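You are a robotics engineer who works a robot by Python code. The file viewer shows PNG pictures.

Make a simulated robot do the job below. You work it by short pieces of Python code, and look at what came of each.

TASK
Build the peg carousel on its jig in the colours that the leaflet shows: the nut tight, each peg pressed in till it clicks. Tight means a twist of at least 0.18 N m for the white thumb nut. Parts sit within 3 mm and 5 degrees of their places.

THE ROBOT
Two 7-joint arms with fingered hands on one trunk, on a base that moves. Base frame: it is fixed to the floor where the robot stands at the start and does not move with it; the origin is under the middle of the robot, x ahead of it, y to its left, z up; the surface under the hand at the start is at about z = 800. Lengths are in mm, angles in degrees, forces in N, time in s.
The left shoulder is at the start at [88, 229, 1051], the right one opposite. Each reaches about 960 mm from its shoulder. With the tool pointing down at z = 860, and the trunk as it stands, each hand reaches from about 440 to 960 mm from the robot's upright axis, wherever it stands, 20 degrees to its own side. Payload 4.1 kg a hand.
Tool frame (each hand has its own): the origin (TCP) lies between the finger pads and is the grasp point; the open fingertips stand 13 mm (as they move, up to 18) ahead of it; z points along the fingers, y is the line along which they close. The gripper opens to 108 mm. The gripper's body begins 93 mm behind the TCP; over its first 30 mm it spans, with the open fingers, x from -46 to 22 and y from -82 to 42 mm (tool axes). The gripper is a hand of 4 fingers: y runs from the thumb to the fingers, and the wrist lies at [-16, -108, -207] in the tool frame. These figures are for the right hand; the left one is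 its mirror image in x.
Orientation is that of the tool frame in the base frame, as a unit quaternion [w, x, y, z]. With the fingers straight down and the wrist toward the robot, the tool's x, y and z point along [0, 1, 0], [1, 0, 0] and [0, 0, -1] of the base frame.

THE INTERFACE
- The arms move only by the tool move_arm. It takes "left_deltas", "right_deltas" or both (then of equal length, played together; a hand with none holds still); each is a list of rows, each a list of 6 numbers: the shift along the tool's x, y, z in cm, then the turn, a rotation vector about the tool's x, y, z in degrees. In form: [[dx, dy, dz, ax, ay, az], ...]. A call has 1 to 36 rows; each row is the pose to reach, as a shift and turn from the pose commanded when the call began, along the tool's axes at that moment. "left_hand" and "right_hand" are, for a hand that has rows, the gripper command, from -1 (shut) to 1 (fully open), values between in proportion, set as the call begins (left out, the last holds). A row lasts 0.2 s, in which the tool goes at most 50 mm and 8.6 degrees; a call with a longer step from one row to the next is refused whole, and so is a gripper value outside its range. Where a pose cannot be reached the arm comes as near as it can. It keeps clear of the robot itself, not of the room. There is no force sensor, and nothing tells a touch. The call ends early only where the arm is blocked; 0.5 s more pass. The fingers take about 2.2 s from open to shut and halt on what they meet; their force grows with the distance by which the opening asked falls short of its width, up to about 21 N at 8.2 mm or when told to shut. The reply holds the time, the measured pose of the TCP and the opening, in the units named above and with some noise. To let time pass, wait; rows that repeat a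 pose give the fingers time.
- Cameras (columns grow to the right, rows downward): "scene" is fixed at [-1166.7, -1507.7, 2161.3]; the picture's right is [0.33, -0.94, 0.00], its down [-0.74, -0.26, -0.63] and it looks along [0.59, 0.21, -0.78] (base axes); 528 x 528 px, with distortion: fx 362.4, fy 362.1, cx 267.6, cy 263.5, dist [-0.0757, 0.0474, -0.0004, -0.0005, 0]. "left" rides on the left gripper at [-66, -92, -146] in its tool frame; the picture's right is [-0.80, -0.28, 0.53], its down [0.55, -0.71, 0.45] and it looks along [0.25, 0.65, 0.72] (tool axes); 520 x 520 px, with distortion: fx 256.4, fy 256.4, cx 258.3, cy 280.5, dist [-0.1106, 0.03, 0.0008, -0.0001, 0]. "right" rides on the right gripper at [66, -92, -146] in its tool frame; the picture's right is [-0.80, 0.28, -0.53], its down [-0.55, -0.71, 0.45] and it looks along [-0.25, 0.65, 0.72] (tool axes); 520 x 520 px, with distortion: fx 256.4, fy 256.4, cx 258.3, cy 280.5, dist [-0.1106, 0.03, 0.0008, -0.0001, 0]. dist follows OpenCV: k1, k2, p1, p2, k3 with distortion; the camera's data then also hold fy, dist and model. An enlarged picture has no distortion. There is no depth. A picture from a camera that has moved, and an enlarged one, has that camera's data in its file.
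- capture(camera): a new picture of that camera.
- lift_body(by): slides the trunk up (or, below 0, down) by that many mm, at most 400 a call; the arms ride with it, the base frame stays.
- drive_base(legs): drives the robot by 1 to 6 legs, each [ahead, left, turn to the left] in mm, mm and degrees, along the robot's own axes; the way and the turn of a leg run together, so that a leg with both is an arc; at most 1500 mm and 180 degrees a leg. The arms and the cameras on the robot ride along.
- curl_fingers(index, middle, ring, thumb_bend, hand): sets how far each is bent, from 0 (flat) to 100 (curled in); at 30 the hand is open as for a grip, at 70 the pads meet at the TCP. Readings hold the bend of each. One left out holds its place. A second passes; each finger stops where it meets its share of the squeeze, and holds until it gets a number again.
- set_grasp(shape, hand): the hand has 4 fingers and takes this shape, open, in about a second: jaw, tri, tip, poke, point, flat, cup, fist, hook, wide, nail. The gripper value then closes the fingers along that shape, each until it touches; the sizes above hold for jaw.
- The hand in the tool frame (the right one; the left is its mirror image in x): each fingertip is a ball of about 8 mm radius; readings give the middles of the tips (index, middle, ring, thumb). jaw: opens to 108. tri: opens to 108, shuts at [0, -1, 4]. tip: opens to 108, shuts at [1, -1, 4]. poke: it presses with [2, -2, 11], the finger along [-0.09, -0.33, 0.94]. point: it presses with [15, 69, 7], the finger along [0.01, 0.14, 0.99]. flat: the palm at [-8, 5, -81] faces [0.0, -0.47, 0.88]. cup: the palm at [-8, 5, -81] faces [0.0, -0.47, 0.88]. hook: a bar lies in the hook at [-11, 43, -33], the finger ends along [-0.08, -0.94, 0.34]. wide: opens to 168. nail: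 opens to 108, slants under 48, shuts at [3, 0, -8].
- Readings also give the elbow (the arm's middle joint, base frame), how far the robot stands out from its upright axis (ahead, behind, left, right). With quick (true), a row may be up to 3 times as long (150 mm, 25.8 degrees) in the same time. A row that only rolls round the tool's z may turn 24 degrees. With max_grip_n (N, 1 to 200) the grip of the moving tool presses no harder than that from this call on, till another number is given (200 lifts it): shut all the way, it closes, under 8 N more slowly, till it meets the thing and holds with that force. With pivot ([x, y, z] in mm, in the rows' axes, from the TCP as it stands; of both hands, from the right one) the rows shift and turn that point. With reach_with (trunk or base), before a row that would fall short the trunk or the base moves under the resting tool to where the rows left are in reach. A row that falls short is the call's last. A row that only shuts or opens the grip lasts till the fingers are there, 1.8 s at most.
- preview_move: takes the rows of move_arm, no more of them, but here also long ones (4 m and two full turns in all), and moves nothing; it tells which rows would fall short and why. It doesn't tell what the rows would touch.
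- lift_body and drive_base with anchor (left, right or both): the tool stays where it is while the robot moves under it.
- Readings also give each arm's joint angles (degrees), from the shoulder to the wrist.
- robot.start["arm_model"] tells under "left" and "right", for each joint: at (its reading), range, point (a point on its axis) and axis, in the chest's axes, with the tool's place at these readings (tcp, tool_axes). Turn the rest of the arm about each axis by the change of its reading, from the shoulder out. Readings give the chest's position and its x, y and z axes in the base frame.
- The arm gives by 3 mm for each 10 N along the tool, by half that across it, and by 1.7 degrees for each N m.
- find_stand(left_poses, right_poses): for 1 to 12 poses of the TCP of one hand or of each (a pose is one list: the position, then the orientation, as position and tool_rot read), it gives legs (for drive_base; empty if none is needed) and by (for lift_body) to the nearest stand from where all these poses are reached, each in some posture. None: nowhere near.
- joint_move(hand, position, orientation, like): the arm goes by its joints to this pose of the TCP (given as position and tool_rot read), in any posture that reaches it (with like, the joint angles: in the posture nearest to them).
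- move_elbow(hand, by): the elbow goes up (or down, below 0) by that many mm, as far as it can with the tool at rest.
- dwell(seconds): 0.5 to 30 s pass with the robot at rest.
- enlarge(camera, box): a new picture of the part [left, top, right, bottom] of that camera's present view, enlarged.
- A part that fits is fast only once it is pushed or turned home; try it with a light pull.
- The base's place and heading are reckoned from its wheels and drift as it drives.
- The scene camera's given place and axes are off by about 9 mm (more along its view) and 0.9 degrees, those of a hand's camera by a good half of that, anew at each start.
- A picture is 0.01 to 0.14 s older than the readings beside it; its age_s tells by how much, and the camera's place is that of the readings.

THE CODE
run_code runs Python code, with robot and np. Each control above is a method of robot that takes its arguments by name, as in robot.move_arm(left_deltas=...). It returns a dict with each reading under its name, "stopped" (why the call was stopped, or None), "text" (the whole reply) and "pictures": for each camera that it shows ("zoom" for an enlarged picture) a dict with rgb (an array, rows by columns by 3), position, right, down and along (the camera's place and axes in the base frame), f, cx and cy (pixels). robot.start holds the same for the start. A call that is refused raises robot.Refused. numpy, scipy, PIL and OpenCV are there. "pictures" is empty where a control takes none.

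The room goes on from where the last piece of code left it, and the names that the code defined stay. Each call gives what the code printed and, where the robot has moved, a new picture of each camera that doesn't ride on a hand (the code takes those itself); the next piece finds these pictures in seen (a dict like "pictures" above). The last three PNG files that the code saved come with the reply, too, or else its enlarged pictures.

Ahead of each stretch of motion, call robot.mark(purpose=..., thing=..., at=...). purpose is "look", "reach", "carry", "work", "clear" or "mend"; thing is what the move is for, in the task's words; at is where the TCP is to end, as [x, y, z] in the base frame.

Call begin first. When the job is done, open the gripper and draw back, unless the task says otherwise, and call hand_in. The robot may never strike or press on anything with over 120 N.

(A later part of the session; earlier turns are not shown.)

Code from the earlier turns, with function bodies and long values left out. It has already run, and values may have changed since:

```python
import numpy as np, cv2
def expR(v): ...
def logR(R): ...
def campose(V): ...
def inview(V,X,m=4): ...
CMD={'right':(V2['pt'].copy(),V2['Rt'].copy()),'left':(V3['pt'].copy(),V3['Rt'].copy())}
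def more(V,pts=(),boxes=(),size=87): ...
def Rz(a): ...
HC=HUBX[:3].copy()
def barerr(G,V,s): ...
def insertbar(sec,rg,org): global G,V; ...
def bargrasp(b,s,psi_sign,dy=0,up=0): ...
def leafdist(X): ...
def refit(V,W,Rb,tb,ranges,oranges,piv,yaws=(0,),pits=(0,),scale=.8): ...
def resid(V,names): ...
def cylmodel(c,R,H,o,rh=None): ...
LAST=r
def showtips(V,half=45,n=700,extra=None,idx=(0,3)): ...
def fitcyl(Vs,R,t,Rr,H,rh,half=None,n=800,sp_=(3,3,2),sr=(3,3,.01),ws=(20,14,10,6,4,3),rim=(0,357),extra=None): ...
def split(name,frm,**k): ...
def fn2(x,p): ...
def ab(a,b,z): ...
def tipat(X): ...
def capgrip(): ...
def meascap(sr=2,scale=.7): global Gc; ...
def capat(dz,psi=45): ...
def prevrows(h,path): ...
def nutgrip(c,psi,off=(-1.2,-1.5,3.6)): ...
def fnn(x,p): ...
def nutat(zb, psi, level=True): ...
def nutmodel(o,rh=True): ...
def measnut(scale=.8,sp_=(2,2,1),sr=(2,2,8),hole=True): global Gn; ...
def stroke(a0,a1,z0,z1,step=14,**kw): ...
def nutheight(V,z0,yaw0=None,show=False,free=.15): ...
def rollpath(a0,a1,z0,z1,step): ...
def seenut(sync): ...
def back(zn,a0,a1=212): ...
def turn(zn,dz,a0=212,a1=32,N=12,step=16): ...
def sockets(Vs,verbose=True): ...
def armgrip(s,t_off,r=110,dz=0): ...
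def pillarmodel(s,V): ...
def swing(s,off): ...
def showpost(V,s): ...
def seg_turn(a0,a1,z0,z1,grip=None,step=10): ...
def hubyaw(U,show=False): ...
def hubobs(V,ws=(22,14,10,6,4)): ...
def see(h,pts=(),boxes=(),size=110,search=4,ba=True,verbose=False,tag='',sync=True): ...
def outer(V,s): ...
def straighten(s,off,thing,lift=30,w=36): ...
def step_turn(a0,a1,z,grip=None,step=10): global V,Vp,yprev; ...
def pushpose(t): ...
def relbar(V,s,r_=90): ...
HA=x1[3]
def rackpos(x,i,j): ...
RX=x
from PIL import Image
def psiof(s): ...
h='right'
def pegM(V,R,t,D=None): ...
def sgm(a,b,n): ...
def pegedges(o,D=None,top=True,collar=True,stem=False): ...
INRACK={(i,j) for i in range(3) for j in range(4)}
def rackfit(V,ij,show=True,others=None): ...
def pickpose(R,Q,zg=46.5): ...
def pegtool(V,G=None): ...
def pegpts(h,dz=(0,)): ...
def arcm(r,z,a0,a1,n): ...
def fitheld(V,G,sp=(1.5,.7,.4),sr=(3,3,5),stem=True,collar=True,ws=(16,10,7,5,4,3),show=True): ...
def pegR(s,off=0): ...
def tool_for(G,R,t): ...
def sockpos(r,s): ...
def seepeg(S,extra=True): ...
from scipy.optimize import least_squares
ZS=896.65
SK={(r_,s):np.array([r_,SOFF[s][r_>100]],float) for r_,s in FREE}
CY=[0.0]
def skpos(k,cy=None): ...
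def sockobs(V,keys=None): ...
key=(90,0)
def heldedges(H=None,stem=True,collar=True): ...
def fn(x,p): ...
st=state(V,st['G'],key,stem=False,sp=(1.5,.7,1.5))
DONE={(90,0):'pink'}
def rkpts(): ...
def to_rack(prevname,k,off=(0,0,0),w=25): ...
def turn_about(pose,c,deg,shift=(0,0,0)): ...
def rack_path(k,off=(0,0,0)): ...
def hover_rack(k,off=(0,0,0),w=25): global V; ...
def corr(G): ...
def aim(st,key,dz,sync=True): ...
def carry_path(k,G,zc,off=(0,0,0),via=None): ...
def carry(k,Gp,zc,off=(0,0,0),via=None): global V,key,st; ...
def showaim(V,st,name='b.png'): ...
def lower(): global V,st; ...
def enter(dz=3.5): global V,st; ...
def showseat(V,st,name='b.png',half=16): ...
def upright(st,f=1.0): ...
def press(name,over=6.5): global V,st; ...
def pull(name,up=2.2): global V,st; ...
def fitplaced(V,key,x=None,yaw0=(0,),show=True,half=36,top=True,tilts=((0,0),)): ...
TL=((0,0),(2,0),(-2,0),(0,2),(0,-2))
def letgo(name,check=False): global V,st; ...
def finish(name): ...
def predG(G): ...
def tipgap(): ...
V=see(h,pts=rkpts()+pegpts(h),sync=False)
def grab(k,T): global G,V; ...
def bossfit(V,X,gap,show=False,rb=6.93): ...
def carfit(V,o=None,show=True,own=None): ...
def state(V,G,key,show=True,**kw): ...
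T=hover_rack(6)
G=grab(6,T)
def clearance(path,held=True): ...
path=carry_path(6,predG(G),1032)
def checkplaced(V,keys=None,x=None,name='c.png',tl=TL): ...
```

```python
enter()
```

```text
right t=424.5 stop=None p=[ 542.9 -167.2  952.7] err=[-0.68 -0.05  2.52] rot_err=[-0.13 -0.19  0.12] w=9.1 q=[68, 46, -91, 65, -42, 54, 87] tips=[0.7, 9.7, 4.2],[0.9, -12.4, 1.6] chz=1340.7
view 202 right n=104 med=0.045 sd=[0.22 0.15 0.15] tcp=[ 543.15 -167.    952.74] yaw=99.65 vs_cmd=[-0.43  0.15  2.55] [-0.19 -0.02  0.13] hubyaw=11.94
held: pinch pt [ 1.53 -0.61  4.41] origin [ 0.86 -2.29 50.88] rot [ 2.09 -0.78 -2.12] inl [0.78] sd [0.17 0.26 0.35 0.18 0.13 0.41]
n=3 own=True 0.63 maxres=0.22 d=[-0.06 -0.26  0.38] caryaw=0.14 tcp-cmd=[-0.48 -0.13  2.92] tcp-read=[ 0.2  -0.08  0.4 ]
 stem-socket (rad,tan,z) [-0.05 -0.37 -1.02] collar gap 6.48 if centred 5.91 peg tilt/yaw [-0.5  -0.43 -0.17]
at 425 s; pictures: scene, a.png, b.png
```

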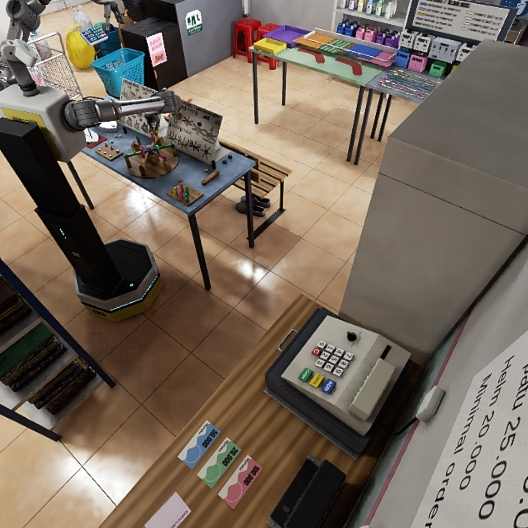

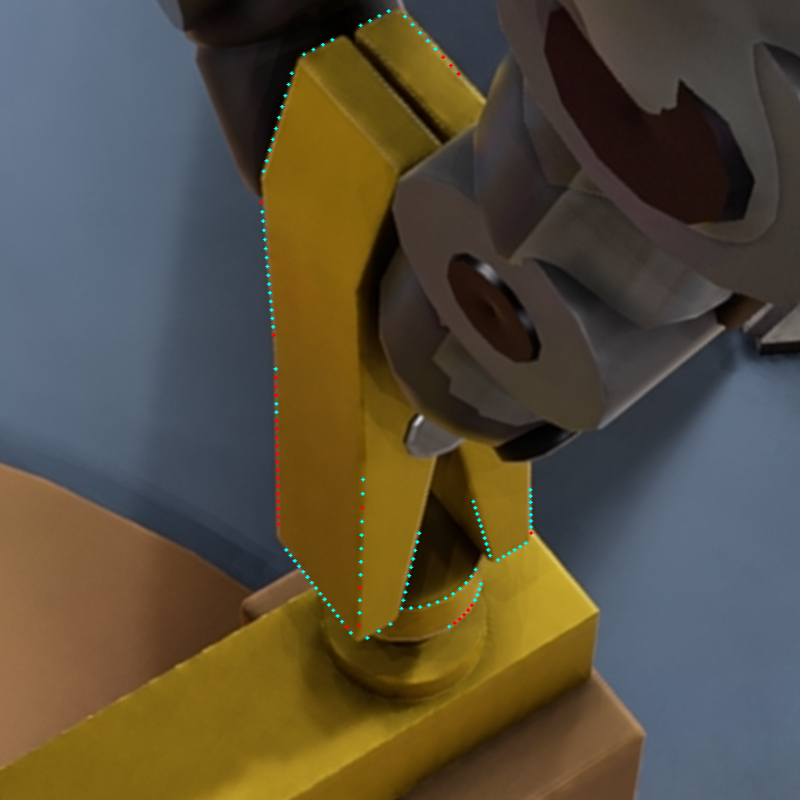

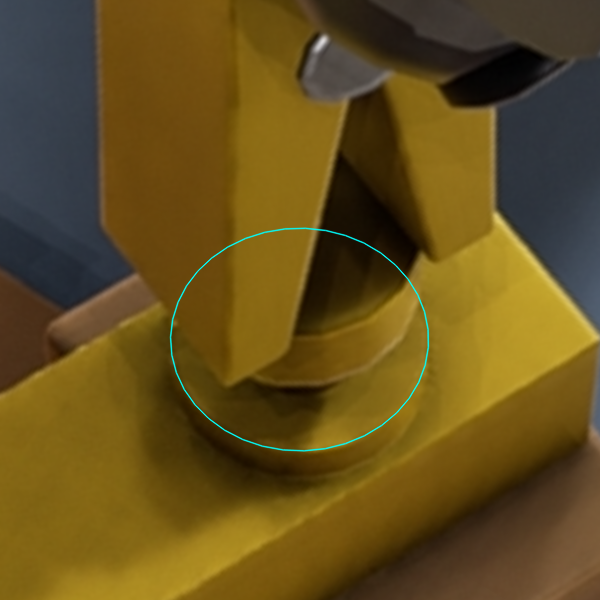

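```python
rot=finish('yellow peg')
```

```text
right t=425.8 stop=None p=[ 543.  -168.8  945.1] err=[-0.91 -1.38  4.41] rot_err=[-0.13 -0.3   0.  ] w=9.2 q=[68, 46, -91, 64, -42, 54, 87] tips=[0.7, 9.7, 4.2],[0.9, -12.4, 1.6] chz=1339.5
view 203 right n=104 med=0.054 sd=[0.21 0.15 0.15] tcp=[ 542.97 -166.63  945.91] yaw=99.59 vs_cmd=[-0.95  0.79  5.22] [-0.17 -0.12  0.07] hubyaw=11.92
held: pinch pt [ 1.35 -0.57  3.83] origin [ 1.12 -2.54 50.29] rot [ 2.43 -0.23 -3.05] inl [0.81] sd [0.24 0.41 0.53 0.24 0.16 0.42]
n=3 own=True 0.76 maxres=0.16 d=[ 0.   -0.34  0.62] caryaw=0.13 tcp-cmd=[-0.94  0.46  5.84] tcp-read=[-0.03  1.85  1.44]
 stem-socket (rad,tan,z) [-0.4  -0.33 -7.01] collar gap 0.49 if centred -0.19 peg tilt/yaw [-0.82  0.02  0.71]
right t=426.7 stop=None p=[ 543.9 -168.9  947. ] err=[-0.11 -0.96 -1.74] rot_err=[-0.25 -0.2   0.12] w=9.1 q=[68, 46, -92, 65, -42, 54, 87] tips=[0.7, 9.7, 4.2],[0.9, -12.4, 1.6] chz=1340.7
view 204 right n=104 med=0.045 sd=[0.21 0.15 0.15] tcp=[ 543.21 -167.82  947.72] yaw=99.68 vs_cmd=[-0.8   0.12 -1.02] [-0.21  0.02  0.17] hubyaw=11.71
held: pinch pt [ 1.67 -1.15  3.93] origin [ 1.18 -2.4  50.41] rot [ 1.55 -0.57 -2.11] inl [0.79] sd [0.28 0.45 0.58 0.26 0.18 0.46]
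n=3 own=True 0.76 maxres=0.03 d=[-0.09 -0.2   0.3 ] caryaw=-0.01 tcp-cmd=[-0.92 -0.08 -0.72] tcp-read=[-0.81  0.88  1.01]
 stem-socket (rad,tan,z) [-0.71 -0.89 -5.65] collar gap 1.85 if centred -0.05 peg tilt/yaw [ 0.05 -0.18  0.01]
right t=427.6 stop=None p=[ 543.8 -169.3  947. ] err=[-0.21 -1.36 -0.14] rot_err=[-0.25 -0.2   0.12] w=10.6 q=[68, 46, -91, 64, -42, 54, 87] tips=[2.0, 10.5, 3.5],[-0.3, -12.7, 3.2] chz=1340.9
right t=429.3 stop=None p=[ 543.9 -169.2  947. ] err=[-0.11 -1.26 -0.14] rot_err=[-0.25 -0.2   0.12] w=25.8 q=[68, 46, -91, 64, -42, 54, 87] tips=[0.7, 20.3, 3.6],[-1.4, -19.7, 2.7] chz=1340.8
view 205 right n=104 med=0.054 sd=[0.21 0.15 0.15] tcp=[ 543.22 -168.08  947.73] yaw=99.65 vs_cmd=[-0.79 -0.14  0.6 ] [-0.21  0.03  0.14] hubyaw=11.69
(140, 0) offset rad,tan,z [ 0.2  -0.2  -0.48] lean rad,tan [-0.1   0.06] yaw 2.51 inl [0.74] caryaw -0.05
at 429 s; pictures: scene, a.png, b.png, c.png
```

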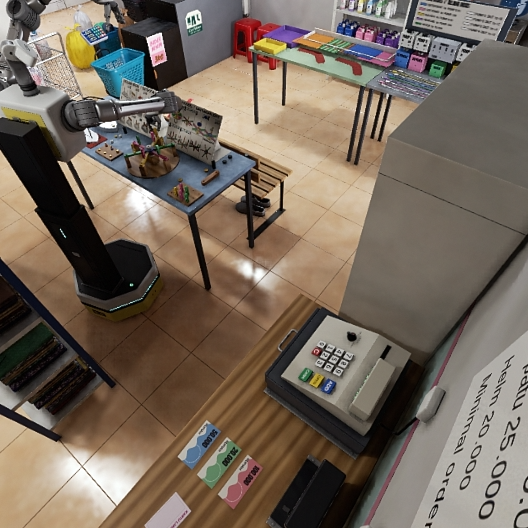

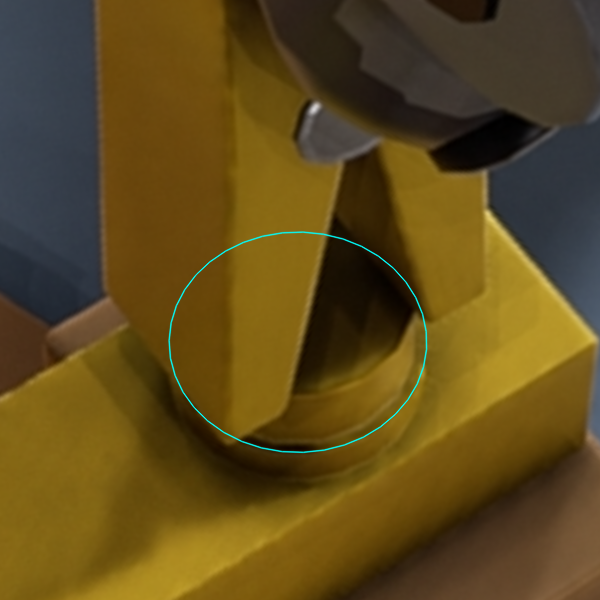

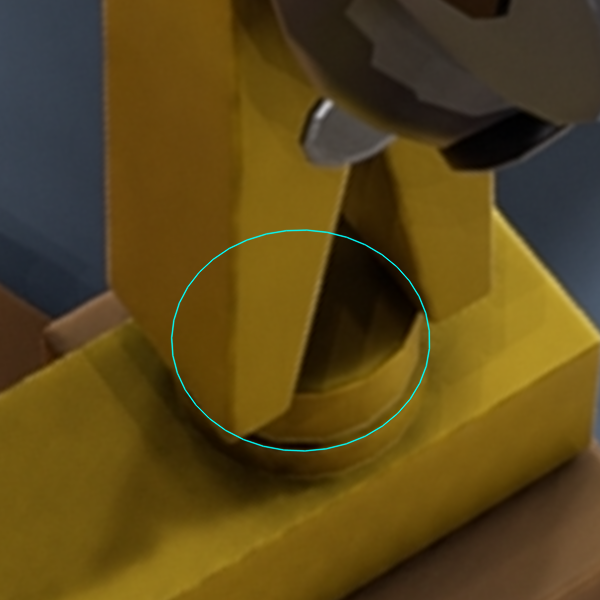

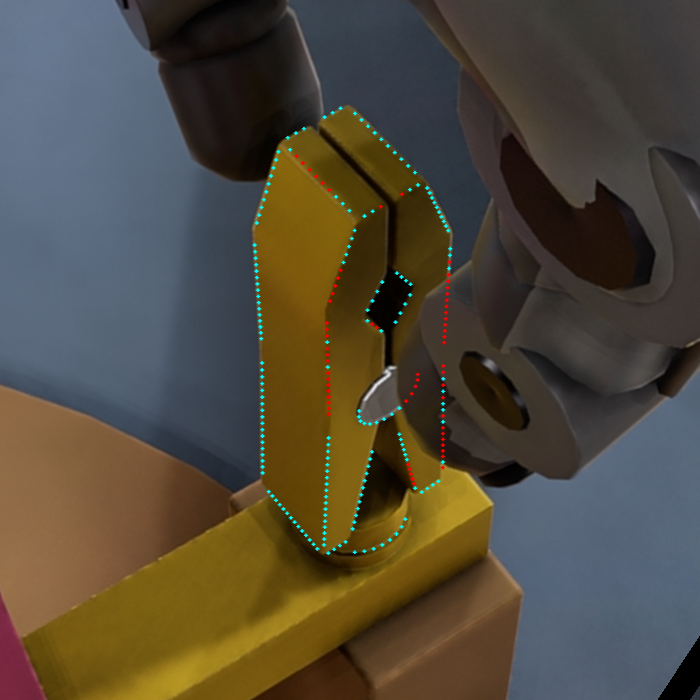

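```python
print(clearance(rack_path(7),False))
T=hover_rack(7);G=grab(7,T)
```

```text
(np.float64(-17.8), (140, 0), [544.0, -168.0, 953.0])
right t=432.8 stop=None p=[ 193.3 -519.8  896.2] err=[ 0.26 -0.12 -0.8 ] rot_err=[-0.05 -0.32  0.06] w=25.8 q=[51, 89, -101, 98, -68, 69, 23] tips=[0.7, 20.3, 3.6],[-1.4, -19.7, 2.7] chz=1336.8
view 206 right n=0 med=-1.000 sd=[0.7 0.7 0.7] tcp=[ 192.36 -520.13  896.64] yaw=162.06 vs_cmd=[-0.68 -0.45 -0.36] [-0.17 -0.21  0.26] hubyaw=0.00
rack [(1, 1), (1, 2), (2, 1), (2, 2), (2, 3)] off [0.28 0.22 0.93] sd [0.18 0.14 0.3 ] own [-0.08  0.02 -0.09 -0.03  0.47] inl [0.81 0.81 0.72 0.84 0.92]
move [  0.66   1.73 -31.91] yaw 162.28
right t=433.9 stop=None p=[ 192.4 -518.3  862.3] err=[-0.62  0.1  -2.43] rot_err=[ 0.07 -0.09 -0.52] w=25.8 q=[48, 85, -102, 94, -68, 66, 22] tips=[0.7, 20.3, 3.6],[-1.4, -19.7, 2.7] chz=1336.7
view 207 right n=0 med=-1.000 sd=[0.7 0.7 0.7] tcp=[ 192.55 -518.44  863.42] yaw=161.96 vs_cmd=[-0.47 -0.04 -1.31] [-0.13 -0.05 -0.33] hubyaw=0.00
rack [(1, 1), (1, 2), (2, 1), (2, 2), (2, 3)] off [0.47 0.35 0.75] sd [0.18 0.14 0.25] own [-0.1  -0.   -0.11  0.05  0.74] inl [0.81 0.82 0.6  0.76 0.86]
pinch point in tool [ 0.62 -1.17  2.18]
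right t=435.8 stop=None p=[ 192.3 -518.3  862.5] err=[-0.72  0.1  -2.23] rot_err=[ 0.07 -0.09 -0.52] w=5.1 q=[48, 85, -102, 94, -68, 66, 22] tips=[1.7, 9.3, 3.7],[0.2, -12.2, 2.6] chz=1336.7
view 208 right n=0 med=-1.000 sd=[0.7 0.7 0.7] tcp=[ 192.48 -518.45  863.64] yaw=161.98 vs_cmd=[-0.54 -0.05 -1.09] [-0.12 -0.04 -0.31] hubyaw=0.00
held: pinch pt [ 1.14 -1.43  2.2 ] origin [ 0.66 -1.42 48.7 ] rot [-0.   -0.59 -2.42] inl [0.72] sd [0.11 0.18 0.24 0.14 0.1  0.41]
at 436 s; pictures: scene, a.png
```

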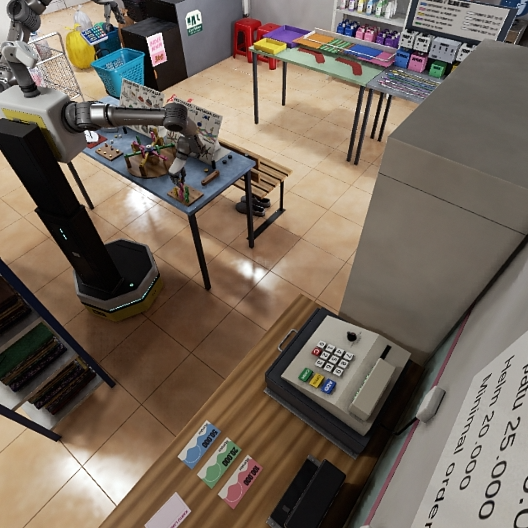

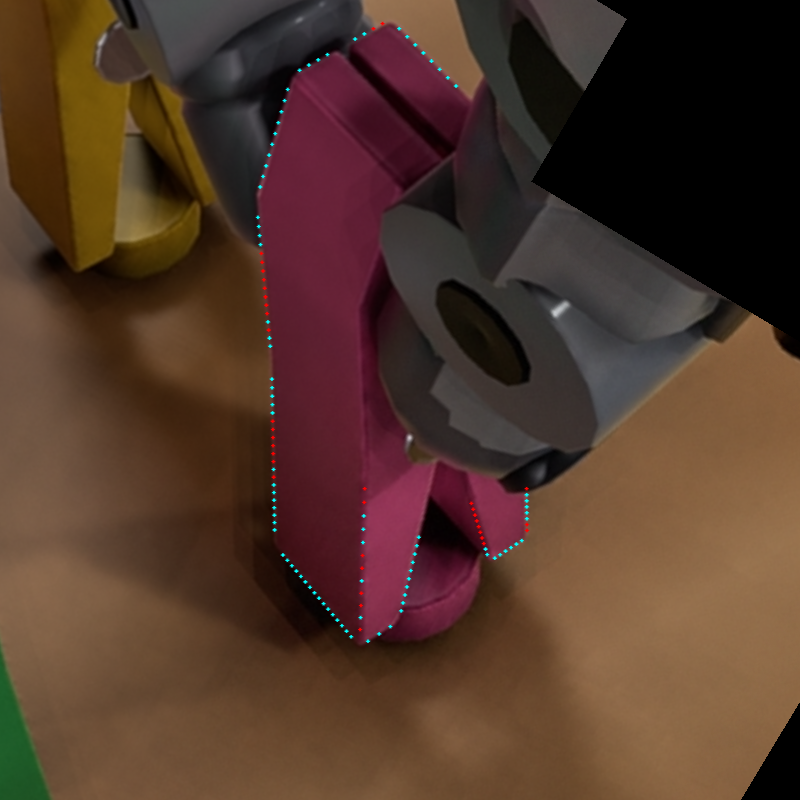

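```python
def bring(k,zc,via=None):
    path=carry_path(k,predG(G),zc,via=via);c=clearance(path);print(c);assert c[0]>10
    carry(k,predG(G),zc,via=via);print(LAST['right_elbow'],sorted(st['o']))
    assert np.linalg.norm(st['e'][:2])<5 and key in st['o']
    lower()
bring(7,1032)
```

```text
(np.float64(14.2), (90, 60), [432.0, -86.0, 1030.0])
right t=440.9 stop=None p=[449.3 -62.3 965.6] err=[ 3.7  -1.55  0.18] rot_err=[-0.12 -0.2  -0.32] w=5.0 q=[75, 28, -92, 62, -54, 84, 59] tips=[0.3, 9.3, 4.1],[0.2, -12.2, 2.6] chz=1339.3
view 209 right n=100 med=0.005 sd=[0.43 0.28 0.64] tcp=[447.98 -61.64 966.38] yaw=160.10 vs_cmd=[ 2.38 -0.89  0.96] [-0.03 -0.12 -0.01] hubyaw=11.86
held: pinch pt [ 1.03 -1.75  2.34] origin [ 0.42 -2.26 48.83] rot [ 0.64 -0.75 -1.5 ] inl [0.93] sd [0.13 0.2  0.27 0.13 0.1  0.31]
n=2 own=True None maxres=0.23 d=[-0.07 -0.32  0.1 ] caryaw=0.08 tcp-cmd=[ 2.33 -1.23  1.05] tcp-read=[-1.37  0.32  0.87]
 stem-socket (rad,tan,z) [-0.46 -2.61 14.41] collar gap 21.91 if centred 17.63 peg tilt/yaw [ 0.54  0.1  -0.27]
[362.9, -333.3, 1277.7] [(140, 60), (140, 120)]
right t=441.8 stop=None p=[447.1 -60.2 954.7] err=[ 2.05  0.45 -1.35] rot_err=[ 0.16  0.03 -0.33] w=5.0 q=[75, 28, -92, 62, -55, 82, 59] tips=[0.3, 9.3, 4.1],[0.2, -12.2, 2.6] chz=1339.3
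view 210 right n=100 med=0.007 sd=[0.43 0.28 0.63] tcp=[445.79 -60.31 955.94] yaw=160.07 vs_cmd=[ 0.73  0.34 -0.1 ] [ 0.11  0.27 -0.31] hubyaw=11.78
held: pinch pt [ 0.91 -1.51  2.35] origin [ 0.45 -2.32 48.84] rot [ 1.   -0.55 -1.49] inl [0.94] sd [0.1  0.16 0.19 0.13 0.09 0.31]
n=2 own=True 0.79 maxres=0.34 d=[-0.26 -0.51 -0.35] caryaw=-0.03 tcp-cmd=[ 0.5  -0.21 -0.49] tcp-read=[-1.54 -0.66  0.86]
 stem-socket (rad,tan,z) [-0.15  0.05  3.5 ] collar gap 11.0 if centred 10.9 peg tilt/yaw [-0.08  0.19 -0.21]
at 442 s; pictures: scene, c.png, a.png, b.png
```

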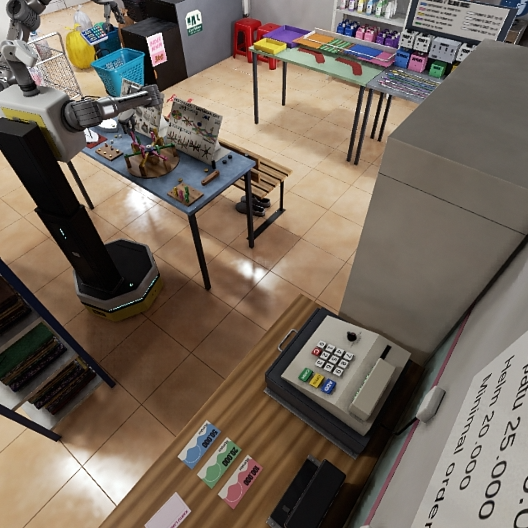

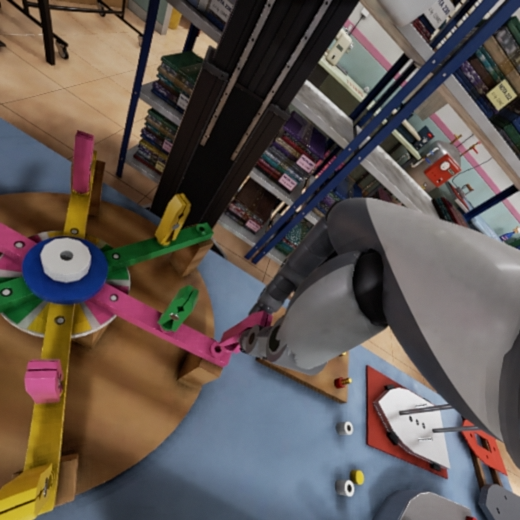

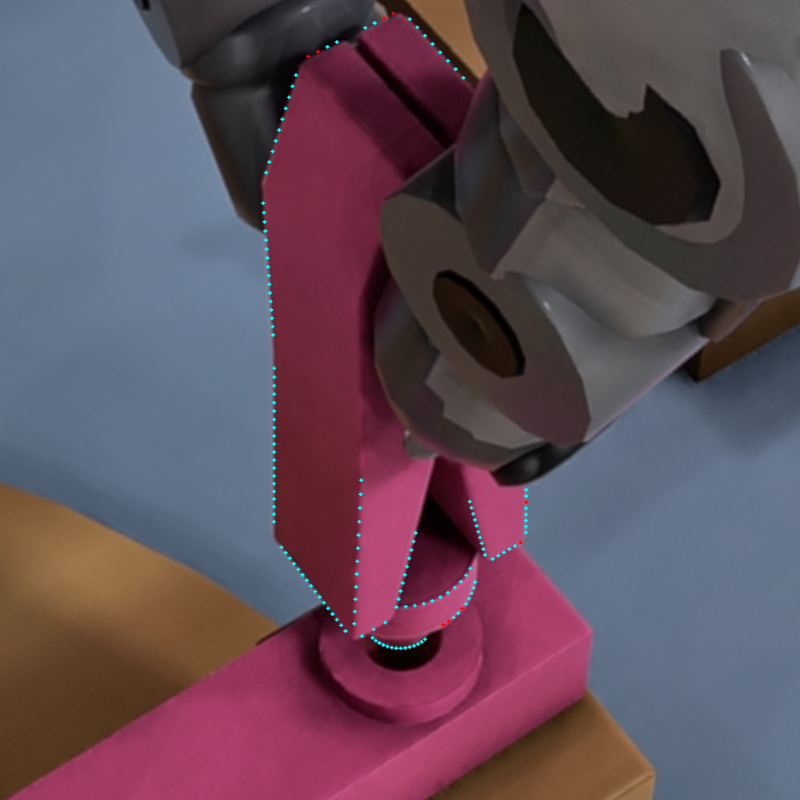

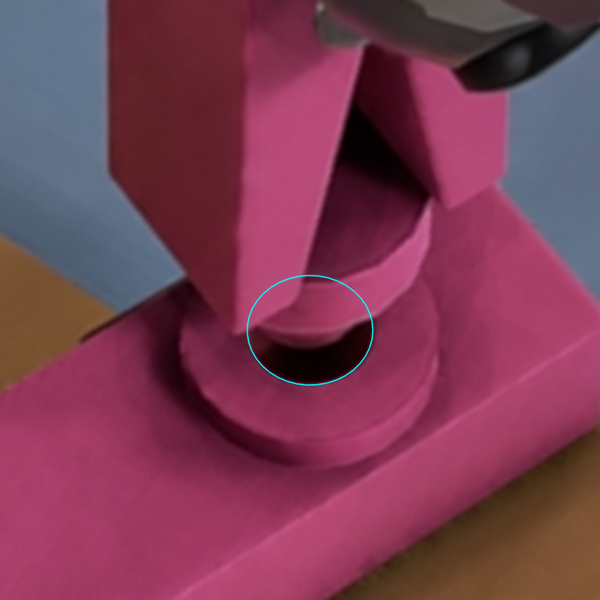

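```python
enter();assert np.linalg.norm(st['e'][:2])<1.0
rot=finish('pink peg')
```

```text
right t=442.8 stop=None p=[447.1 -62.7 948.4] err=[ 1.44 -1.77  0.33] rot_err=[ 0.05 -0.11  0.34] w=4.9 q=[74, 28, -93, 61, -55, 83, 58] tips=[0.3, 9.3, 4.1],[0.2, -12.2, 2.6] chz=1340.1
view 211 right n=100 med=0.013 sd=[0.43 0.27 0.63] tcp=[444.99 -60.86 949.12] yaw=160.60 vs_cmd=[-0.67  0.08  1.05] [-0.2  -0.02  0.33] hubyaw=11.95
held: pinch pt [ 0.78 -1.15  2.21] origin [ 0.4  -2.27 48.69] rot [ 1.39 -0.45 -1.48] inl [0.92] sd [0.17 0.27 0.33 0.2  0.13 0.31]
n=2 own=True 0.76 maxres=0.05 d=[0.04 0.09 0.62] caryaw=0.25 tcp-cmd=[-0.65  0.2   1.72] tcp-read=[-2.09  1.97  1.38]
 stem-socket (rad,tan,z) [-0.03 -0.27 -2.13] collar gap 5.36 if centred 4.98 peg tilt/yaw [-0.46  0.27  0.05]
right t=444.0 stop=None p=[446.1 -61.5 942.8] err=[ 0.21 -0.3   4.5 ] rot_err=[ 0.11 -0.21  0.18] w=5.2 q=[74, 27, -93, 60, -55, 82, 57] tips=[0.3, 9.3, 4.1],[0.2, -12.2, 2.6] chz=1340.3
view 212 right n=100 med=0.013 sd=[0.43 0.26 0.62] tcp=[444.89 -61.18 943.79] yaw=160.53 vs_cmd=[-1.    0.02  5.49] [-0.04 -0.13  0.25] hubyaw=11.93
held: pinch pt [ 0.58 -0.84  1.85] origin [ 0.07 -2.41 48.32] rot [ 1.94 -0.6  -1.76] inl [0.93] sd [0.23 0.39 0.49 0.25 0.15 0.33]
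n=2 own=True 0.78 maxres=0.05 d=[-0.09 -0.13  0.48] caryaw=0.23 tcp-cmd=[-1.1  -0.09  5.98] tcp-read=[-1.31  0.21  1.49]
 stem-socket (rad,tan,z) [-0.13 -0.42 -7.27] collar gap 0.23 if centred -0.29 peg tilt/yaw [-1.07 -0.05  0.26]
right t=444.7 stop=None p=[445.7 -60.7 945. ] err=[-0.86  0.68 -1.49] rot_err=[-0.05 -0.18  0.34] w=5.0 q=[74, 28, -93, 61, -55, 82, 58] tips=[0.3, 9.3, 4.1],[0.2, -12.2, 2.6] chz=1339.0
view 213 right n=100 med=0.003 sd=[0.43 0.26 0.62] tcp=[445.06 -61.16 945.84] yaw=160.64 vs_cmd=[-1.5   0.22 -0.65] [-0.17 -0.06  0.37] hubyaw=12.07
held: pinch pt [ 0.71 -1.29  2.58] origin [-0.03 -2.35 49.07] rot [ 1.31 -0.89 -1.72] inl [0.92] sd [0.25 0.41 0.51 0.26 0.16 0.32]
n=2 own=True 0.74 maxres=0.15 d=[-0.17 -0.36  0.19] caryaw=0.39 tcp-cmd=[-1.67 -0.15 -0.46] tcp-read=[-0.81 -0.83  1.03]
 stem-socket (rad,tan,z) [-0.37 -0.78 -6.27] collar gap 1.23 if centred -0.16 peg tilt/yaw [-0.43 -0.19  0.17]
right t=445.6 stop=None p=[445.8 -60.6 944.7] err=[-0.76  0.78 -0.19] rot_err=[ 0.05 -0.11  0.34] w=6.1 q=[74, 27, -93, 61, -55, 82, 58] tips=[2.3, 9.2, 4.5],[0.5, -12.3, 3.4] chz=1339.0
right t=447.3 stop=None p=[445.5 -61.4 943.5] err=[-1.06 -0.02 -1.39] rot_err=[ 0.05 -0.11  0.34] w=23.8 q=[74, 27, -93, 61, -55, 82, 58] tips=[1.2, 20.5, 5.1],[-1.1, -20.2, 3.0] chz=1338.9
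view 214 right n=100 med=0.011 sd=[0.43 0.26 0.62] tcp=[445.06 -61.29 944.1 ] yaw=160.58 vs_cmd=[-1.5   0.09 -0.79] [-0.17 -0.05  0.3 ] hubyaw=11.92
(140, 60) offset rad,tan,z [-0.15 -0.31  0.01] lean rad,tan [0.03 0.24] yaw 0.33 inl [0.73] caryaw 0.33
at 447 s; pictures: scene, a.png, b.png, c.png
```

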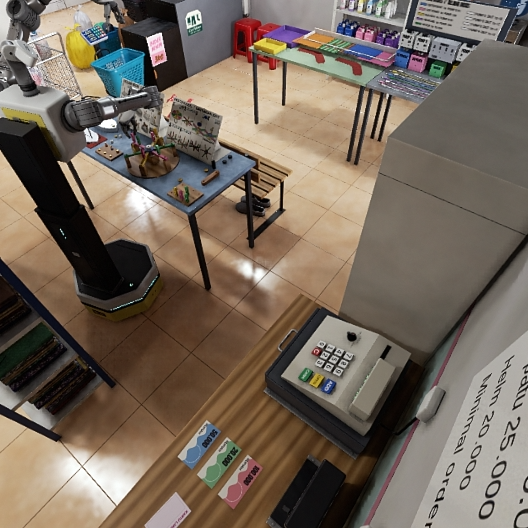

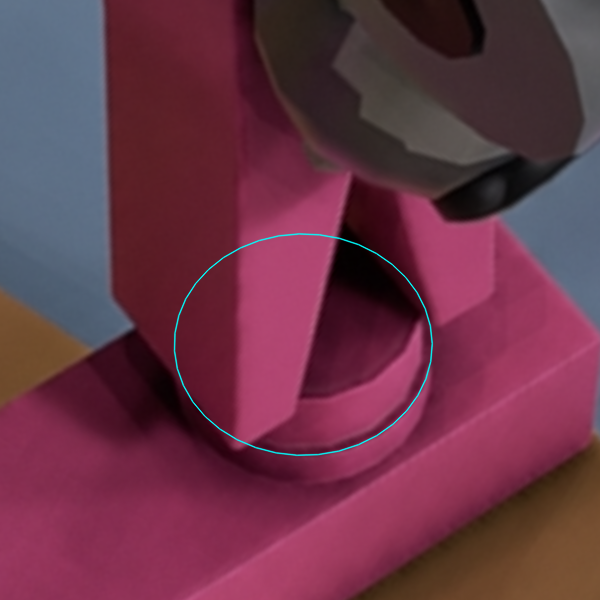

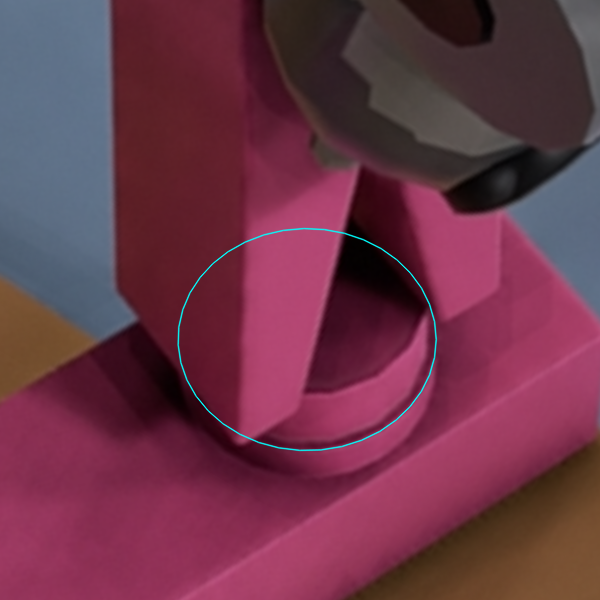

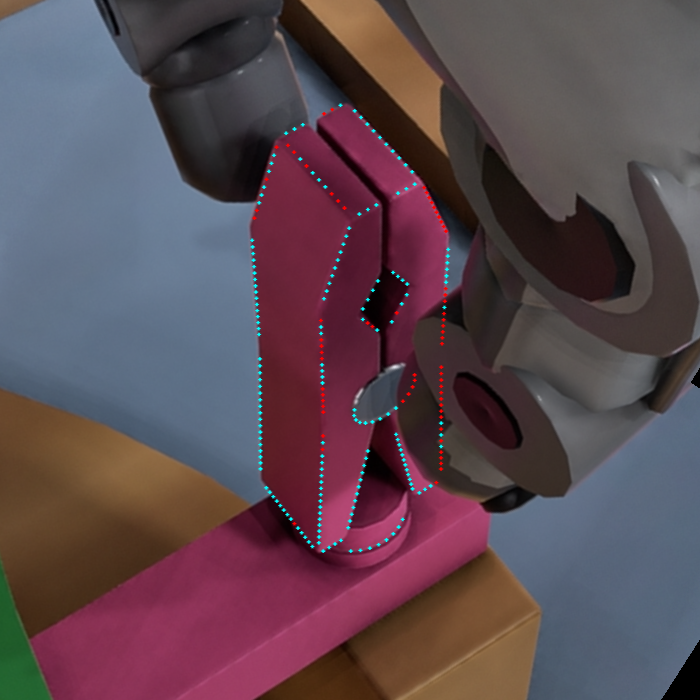

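```python
T=hover_rack(8);G=grab(8,T)
```

```text
right t=451.7 stop=None p=[ 178.9 -561.9  894. ] err=[-0.42 -0.46 -3.  ] rot_err=[ 0.13 -0.19 -0.03] w=23.9 q=[48, 92, -101, 94, -67, 69, 16] tips=[1.2, 20.5, 5.1],[-1.1, -20.2, 3.0] chz=1336.0
view 215 right n=0 med=-1.000 sd=[0.7 0.7 0.7] tcp=[ 178.06 -562.02  896.3 ] yaw=162.03 vs_cmd=[-1.26 -0.58 -0.7 ] [-0.06 -0.27  0.23] hubyaw=0.00
rack [(1, 2), (2, 2), (2, 3)] off [0.1  0.39 0.55] sd [0.22 0.2  0.37] own [-0.02  0.08  0.09 -0.04  1.02] inl [0.8  0.79 0.86]
move [  0.97   2.13 -31.95] yaw 162.84
right t=452.8 stop=None p=[ 179.  -560.2  863. ] err=[-0.03 -0.31 -1.35] rot_err=[ 0.18  0.14 -0.15] w=23.9 q=[46, 88, -101, 90, -67, 67, 15] tips=[1.2, 20.5, 5.1],[-1.1, -20.2, 3.0] chz=1336.0
view 216 right n=0 med=-1.000 sd=[0.7 0.7 0.7] tcp=[ 178.72 -559.93  864.29] yaw=162.79 vs_cmd=[-0.31 -0.04 -0.06] [ 0.07  0.28 -0.05] hubyaw=0.00
rack [(1, 2), (2, 2), (2, 3)] off [-0.08  0.83  0.44] sd [0.23 0.2  0.32] own [ 0.05  0.04 -0.07  0.02  1.05] inl [0.87 0.6  0.88]
pinch point in tool [ 0.46 -0.8   3.34]
right t=454.7 stop=None p=[ 179.2 -560.   863.3] err=[ 0.17 -0.11 -1.05] rot_err=[ 0.18  0.14 -0.15] w=5.3 q=[46, 88, -101, 90, -67, 67, 15] tips=[2.8, 8.6, 4.2],[0.5, -13.1, 3.0] chz=1336.0
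view 217 right n=0 med=-1.000 sd=[0.7 0.7 0.7] tcp=[ 178.94 -559.84  864.45] yaw=162.81 vs_cmd=[-0.09  0.05  0.1 ] [ 0.06  0.24 -0.03] hubyaw=0.00
held: pinch pt [ 1.19 -1.23  3.4 ] origin [ 1.14 -1.07 49.9 ] rot [-0.19 -0.07 -3.53] inl [0.78] sd [0.11 0.18 0.24 0.15 0.12 0.38]
at 455 s; pictures: scene, a.png
```

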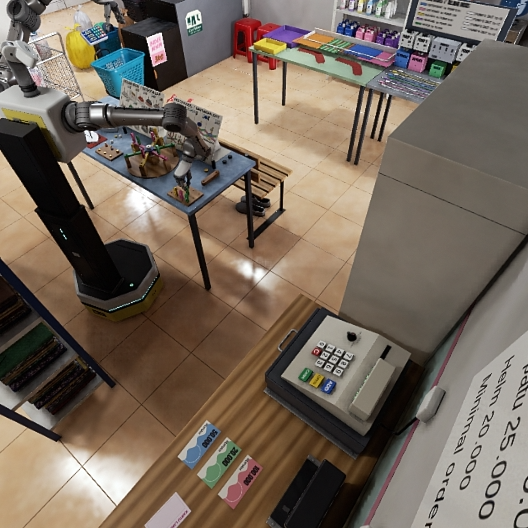

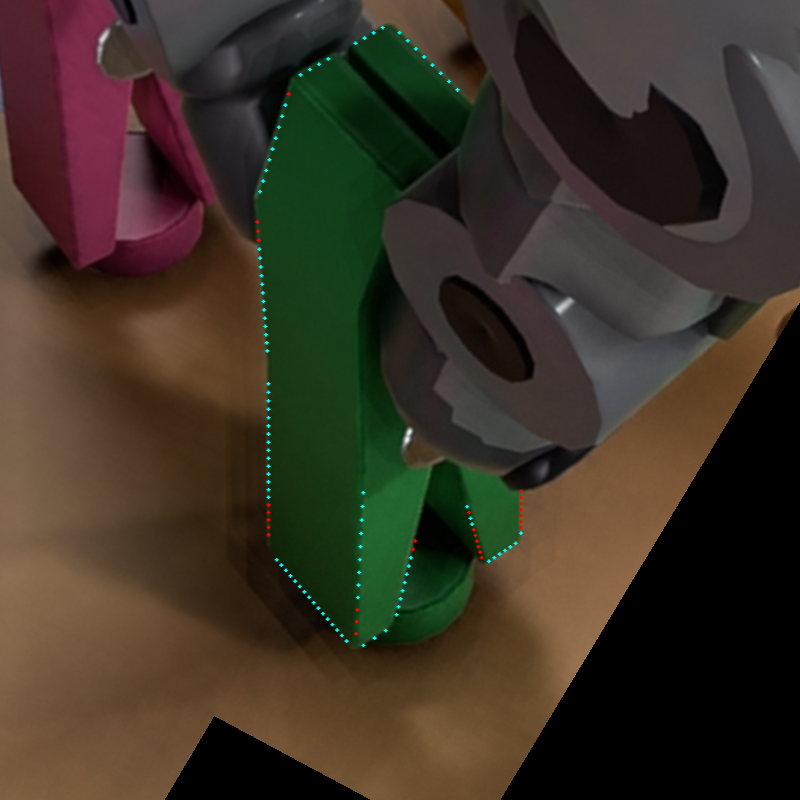

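```python
bring(8,998,via=(262,-200))
```

```text
(np.float64(23.3), (2, 2), [179.0, -560.0, 864.0])
right t=459.3 stop=None p=[313.2 -91.9 965.6] err=[ 3.56 -0.28 -1.02] rot_err=[-0.11  0.02 -0.07] w=5.8 q=[77, 27, -94, 91, -76, 97, 39] tips=[2.8, 8.6, 4.2],[0.2, -12.5, 3.3] chz=1337.0
view 218 right n=101 med=0.012 sd=[0.2  0.28 0.61] tcp=[312.64 -92.56 966.21] yaw=-140.65 vs_cmd=[ 3.   -0.93 -0.42] [-0.29  0.06 -0.04] hubyaw=11.98
held: pinch pt [ 1.4  -1.03  3.33] origin [ 1.51 -2.67 49.8 ] rot [ 2.02  0.19 -3.07] inl [0.79] sd [0.14 0.2  0.27 0.13 0.11 0.32]
n=2 own=True None maxres=0.09 d=[ 0.21 -0.19  0.32] caryaw=0.19 tcp-cmd=[ 3.22 -1.11 -0.11] tcp-read=[-0.33 -0.84  0.91]
 stem-socket (rad,tan,z) [-3.83 -1.76 13.47] collar gap 20.97 if centred 13.95 peg tilt/yaw [-0.66  0.71  0.44]
[363.3, -319.6, 1279.5] [(140, 120), (140, 180)]
right t=460.2 stop=None p=[310.6 -89.8 954.6] err=[ 0.65  1.32 -2.48] rot_err=[ 0.37 -0.14 -0.26] w=5.8 q=[76, 26, -94, 90, -76, 97, 39] tips=[2.8, 8.6, 4.2],[0.2, -12.5, 3.3] chz=1337.0
view 219 right n=100 med=0.000 sd=[0.28 0.43 0.63] tcp=[309.79 -90.28 956.37] yaw=-141.16 vs_cmd=[-0.16  0.84 -0.71] [ 0.06 -0.18 -0.08] hubyaw=11.96
held: pinch pt [ 1.15 -1.01  3.34] origin [ 1.47 -2.71 49.8 ] rot [ 2.09  0.45 -2.52] inl [0.83] sd [0.11 0.15 0.19 0.13 0.1  0.31]
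n=2 own=True 0.74 maxres=0.16 d=[0.06 0.35 0.57] caryaw=0.09 tcp-cmd=[-0.12  1.21 -0.13] tcp-read=[-0.77 -0.12  2.35]
 stem-socket (rad,tan,z) [ 0.96 -0.74  3.87] collar gap 11.37 if centred 11.23 peg tilt/yaw [-0.24  0.34 -0.53]
at 460 s; pictures: scene, c.png, a.png, b.png
```

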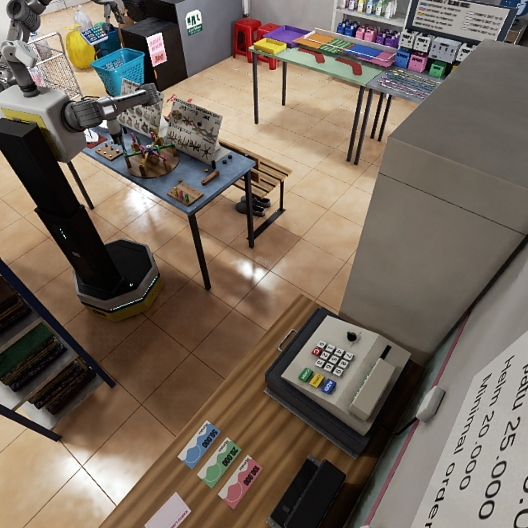

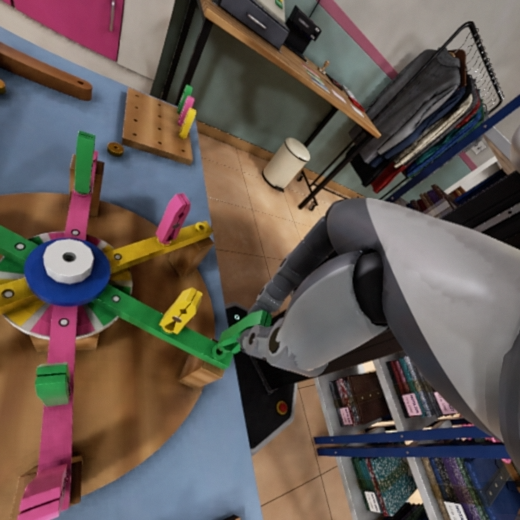

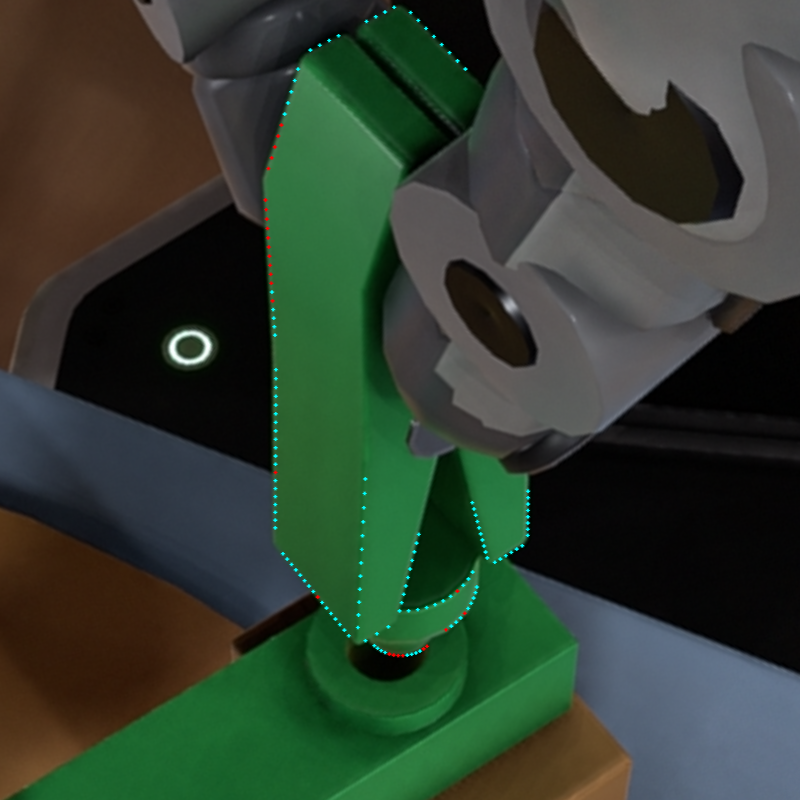

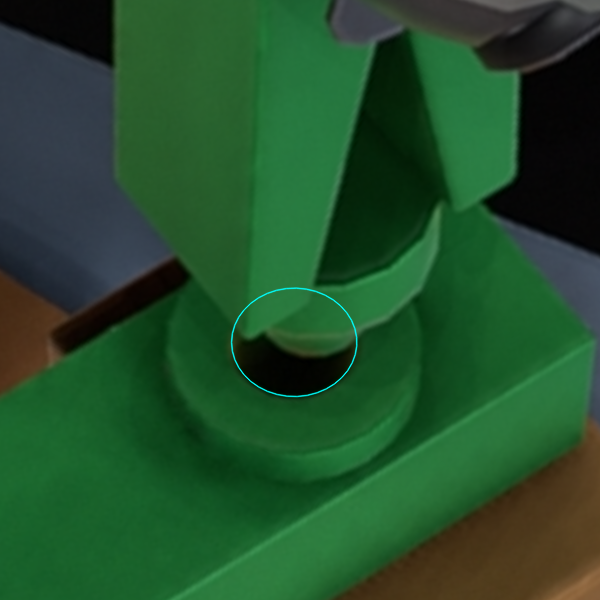

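```python
enter()
```

```text
right t=461.4 stop=None p=[309.5 -90.7 950.1] err=[-0.81  0.54  1.  ] rot_err=[ 0.05  0.1  -0.2 ] w=5.8 q=[76, 26, -94, 89, -76, 97, 38] tips=[2.8, 8.6, 4.2],[0.2, -12.5, 3.3] chz=1337.1
view 220 right n=101 med=0.009 sd=[0.19 0.31 0.6 ] tcp=[309.42 -91.27 950.99] yaw=-140.63 vs_cmd=[-0.89 -0.03  1.9 ] [-0.13  0.17 -0.01] hubyaw=12.07
held: pinch pt [ 1.26 -0.81  3.3 ] origin [ 1.88 -3.26 49.73] rot [ 3.01  0.83 -2.8 ] inl [0.84] sd [0.18 0.27 0.34 0.18 0.14 0.34]
n=2 own=True 0.63 maxres=0.09 d=[ 0.14 -0.13  0.46] caryaw=0.29 tcp-cmd=[-0.75 -0.16  2.35] tcp-read=[ 0.06 -0.7   1.35]
 stem-socket (rad,tan,z) [-0.13 -0.28 -1.6 ] collar gap 5.9 if centred 5.43 peg tilt/yaw [-0.7   0.38  0.06]
at 461 s; pictures: scene, a.png, b.png
```

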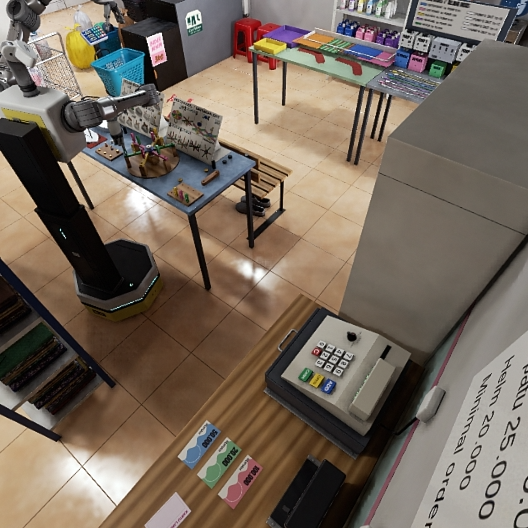

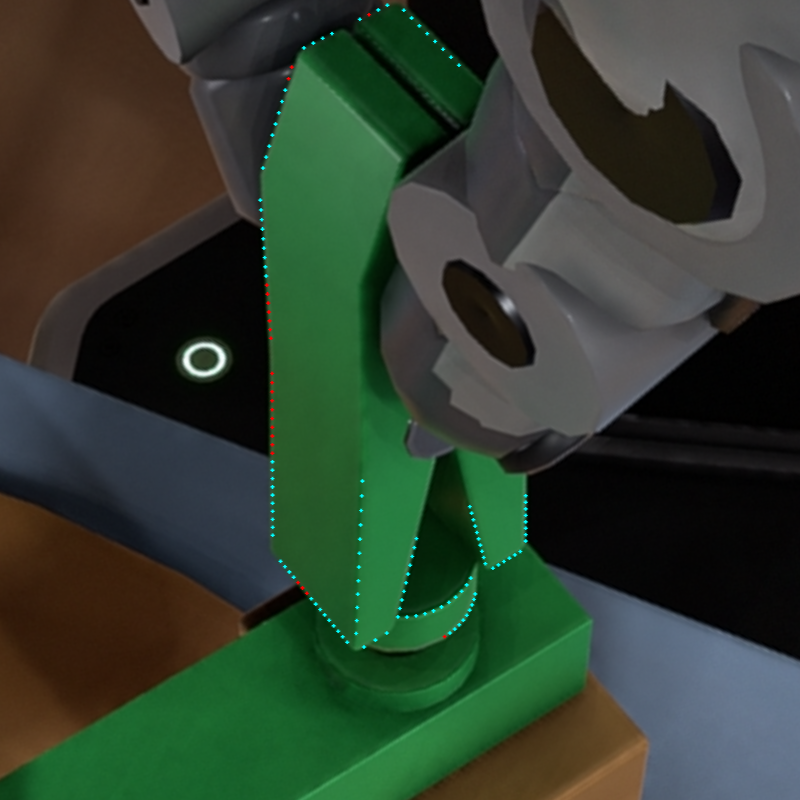

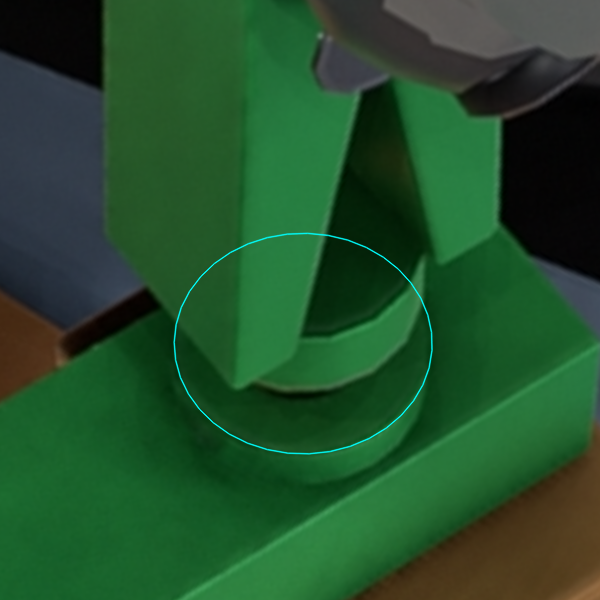

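```python
rot=finish('green peg')
```

```text
right t=462.5 stop=None p=[310.6 -91.6 943.8] err=[-0.21 -0.48  4.28] rot_err=[ 0.05  0.1  -0.2 ] w=6.2 q=[75, 26, -95, 88, -77, 96, 37] tips=[2.8, 8.6, 4.2],[0.2, -12.5, 3.3] chz=1337.0
view 221 right n=100 med=0.010 sd=[0.27 0.43 0.62] tcp=[310.05 -91.33 944.35] yaw=-140.67 vs_cmd=[-0.76 -0.21  4.83] [-0.23  0.24 -0.05] hubyaw=12.09
held: pinch pt [ 1.01 -0.41  2.79] origin [ 1.62 -2.99 49.22] rot [ 3.16  0.84 -2.93] inl [0.78] sd [0.28 0.44 0.53 0.29 0.17 0.34]
n=2 own=True 0.7 maxres=0.18 d=[0.11 0.29 0.57] caryaw=0.16 tcp-cmd=[-0.66  0.09  5.41] tcp-read=[-0.45  0.58  1.13]
 stem-socket (rad,tan,z) [ 0.03 -0.32 -7.6 ] collar gap -0.1 if centred -0.31 peg tilt/yaw [-0.73  0.41  0.3 ]
right t=463.4 stop=None p=[312.1 -92.  945.5] err=[ 0.76 -1.   -1.63] rot_err=[ 0.05  0.1  -0.2 ] w=6.1 q=[76, 26, -95, 88, -76, 96, 37] tips=[2.8, 8.6, 4.2],[0.2, -12.5, 3.3] chz=1335.3
view 222 right n=100 med=0.006 sd=[0.27 0.43 0.62] tcp=[310.69 -92.04 946.3 ] yaw=-140.60 vs_cmd=[-0.66 -1.04 -0.83] [-0.12  0.19  0.02] hubyaw=12.14
held: pinch pt [ 1.49 -1.16  2.69] origin [ 1.21 -3.25 49.14] rot [ 2.59 -0.27 -3.3 ] inl [0.8] sd [0.28 0.43 0.54 0.26 0.16 0.31]
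n=2 own=True 0.65 maxres=0.12 d=[0.24 0.19 0.38] caryaw=0.31 tcp-cmd=[-0.41 -0.83 -0.47] tcp-read=[-1.17  0.17  1.16]
 stem-socket (rad,tan,z) [-0.52 -1.04 -5.8 ] collar gap 1.7 if centred -0.15 peg tilt/yaw [-0.3  -0.77  0.56]
right t=464.2 stop=None p=[311.9 -91.6 945.1] err=[ 0.56 -0.6  -0.43] rot_err=[ 0.05  0.1  -0.2 ] w=6.6 q=[75, 26, -95, 88, -76, 96, 37] tips=[1.2, 9.6, 4.4],[-0.1, -13.1, 2.8] chz=1335.5
right t=465.9 stop=None p=[311.3 -92.7 943.6] err=[-0.04 -1.7  -1.93] rot_err=[ 0.05  0.1  -0.2 ] w=24.1 q=[75, 26, -95, 88, -77, 96, 37] tips=[0.0, 21.0, 4.3],[-0.8, -21.1, 2.5] chz=1335.5
view 223 right n=100 med=0.006 sd=[0.27 0.43 0.62] tcp=[310.81 -92.15 945.21] yaw=-140.63 vs_cmd=[-0.53 -1.15 -0.32] [-0.09  0.15 -0.02] hubyaw=11.83
(140, 120) offset rad,tan,z [-0.37 -0.02 -0.18] lean rad,tan [-0.44  0.52] yaw 0.53 inl [0.7] caryaw 0.15
at 466 s; pictures: scene, a.png, b.png, c.png
```

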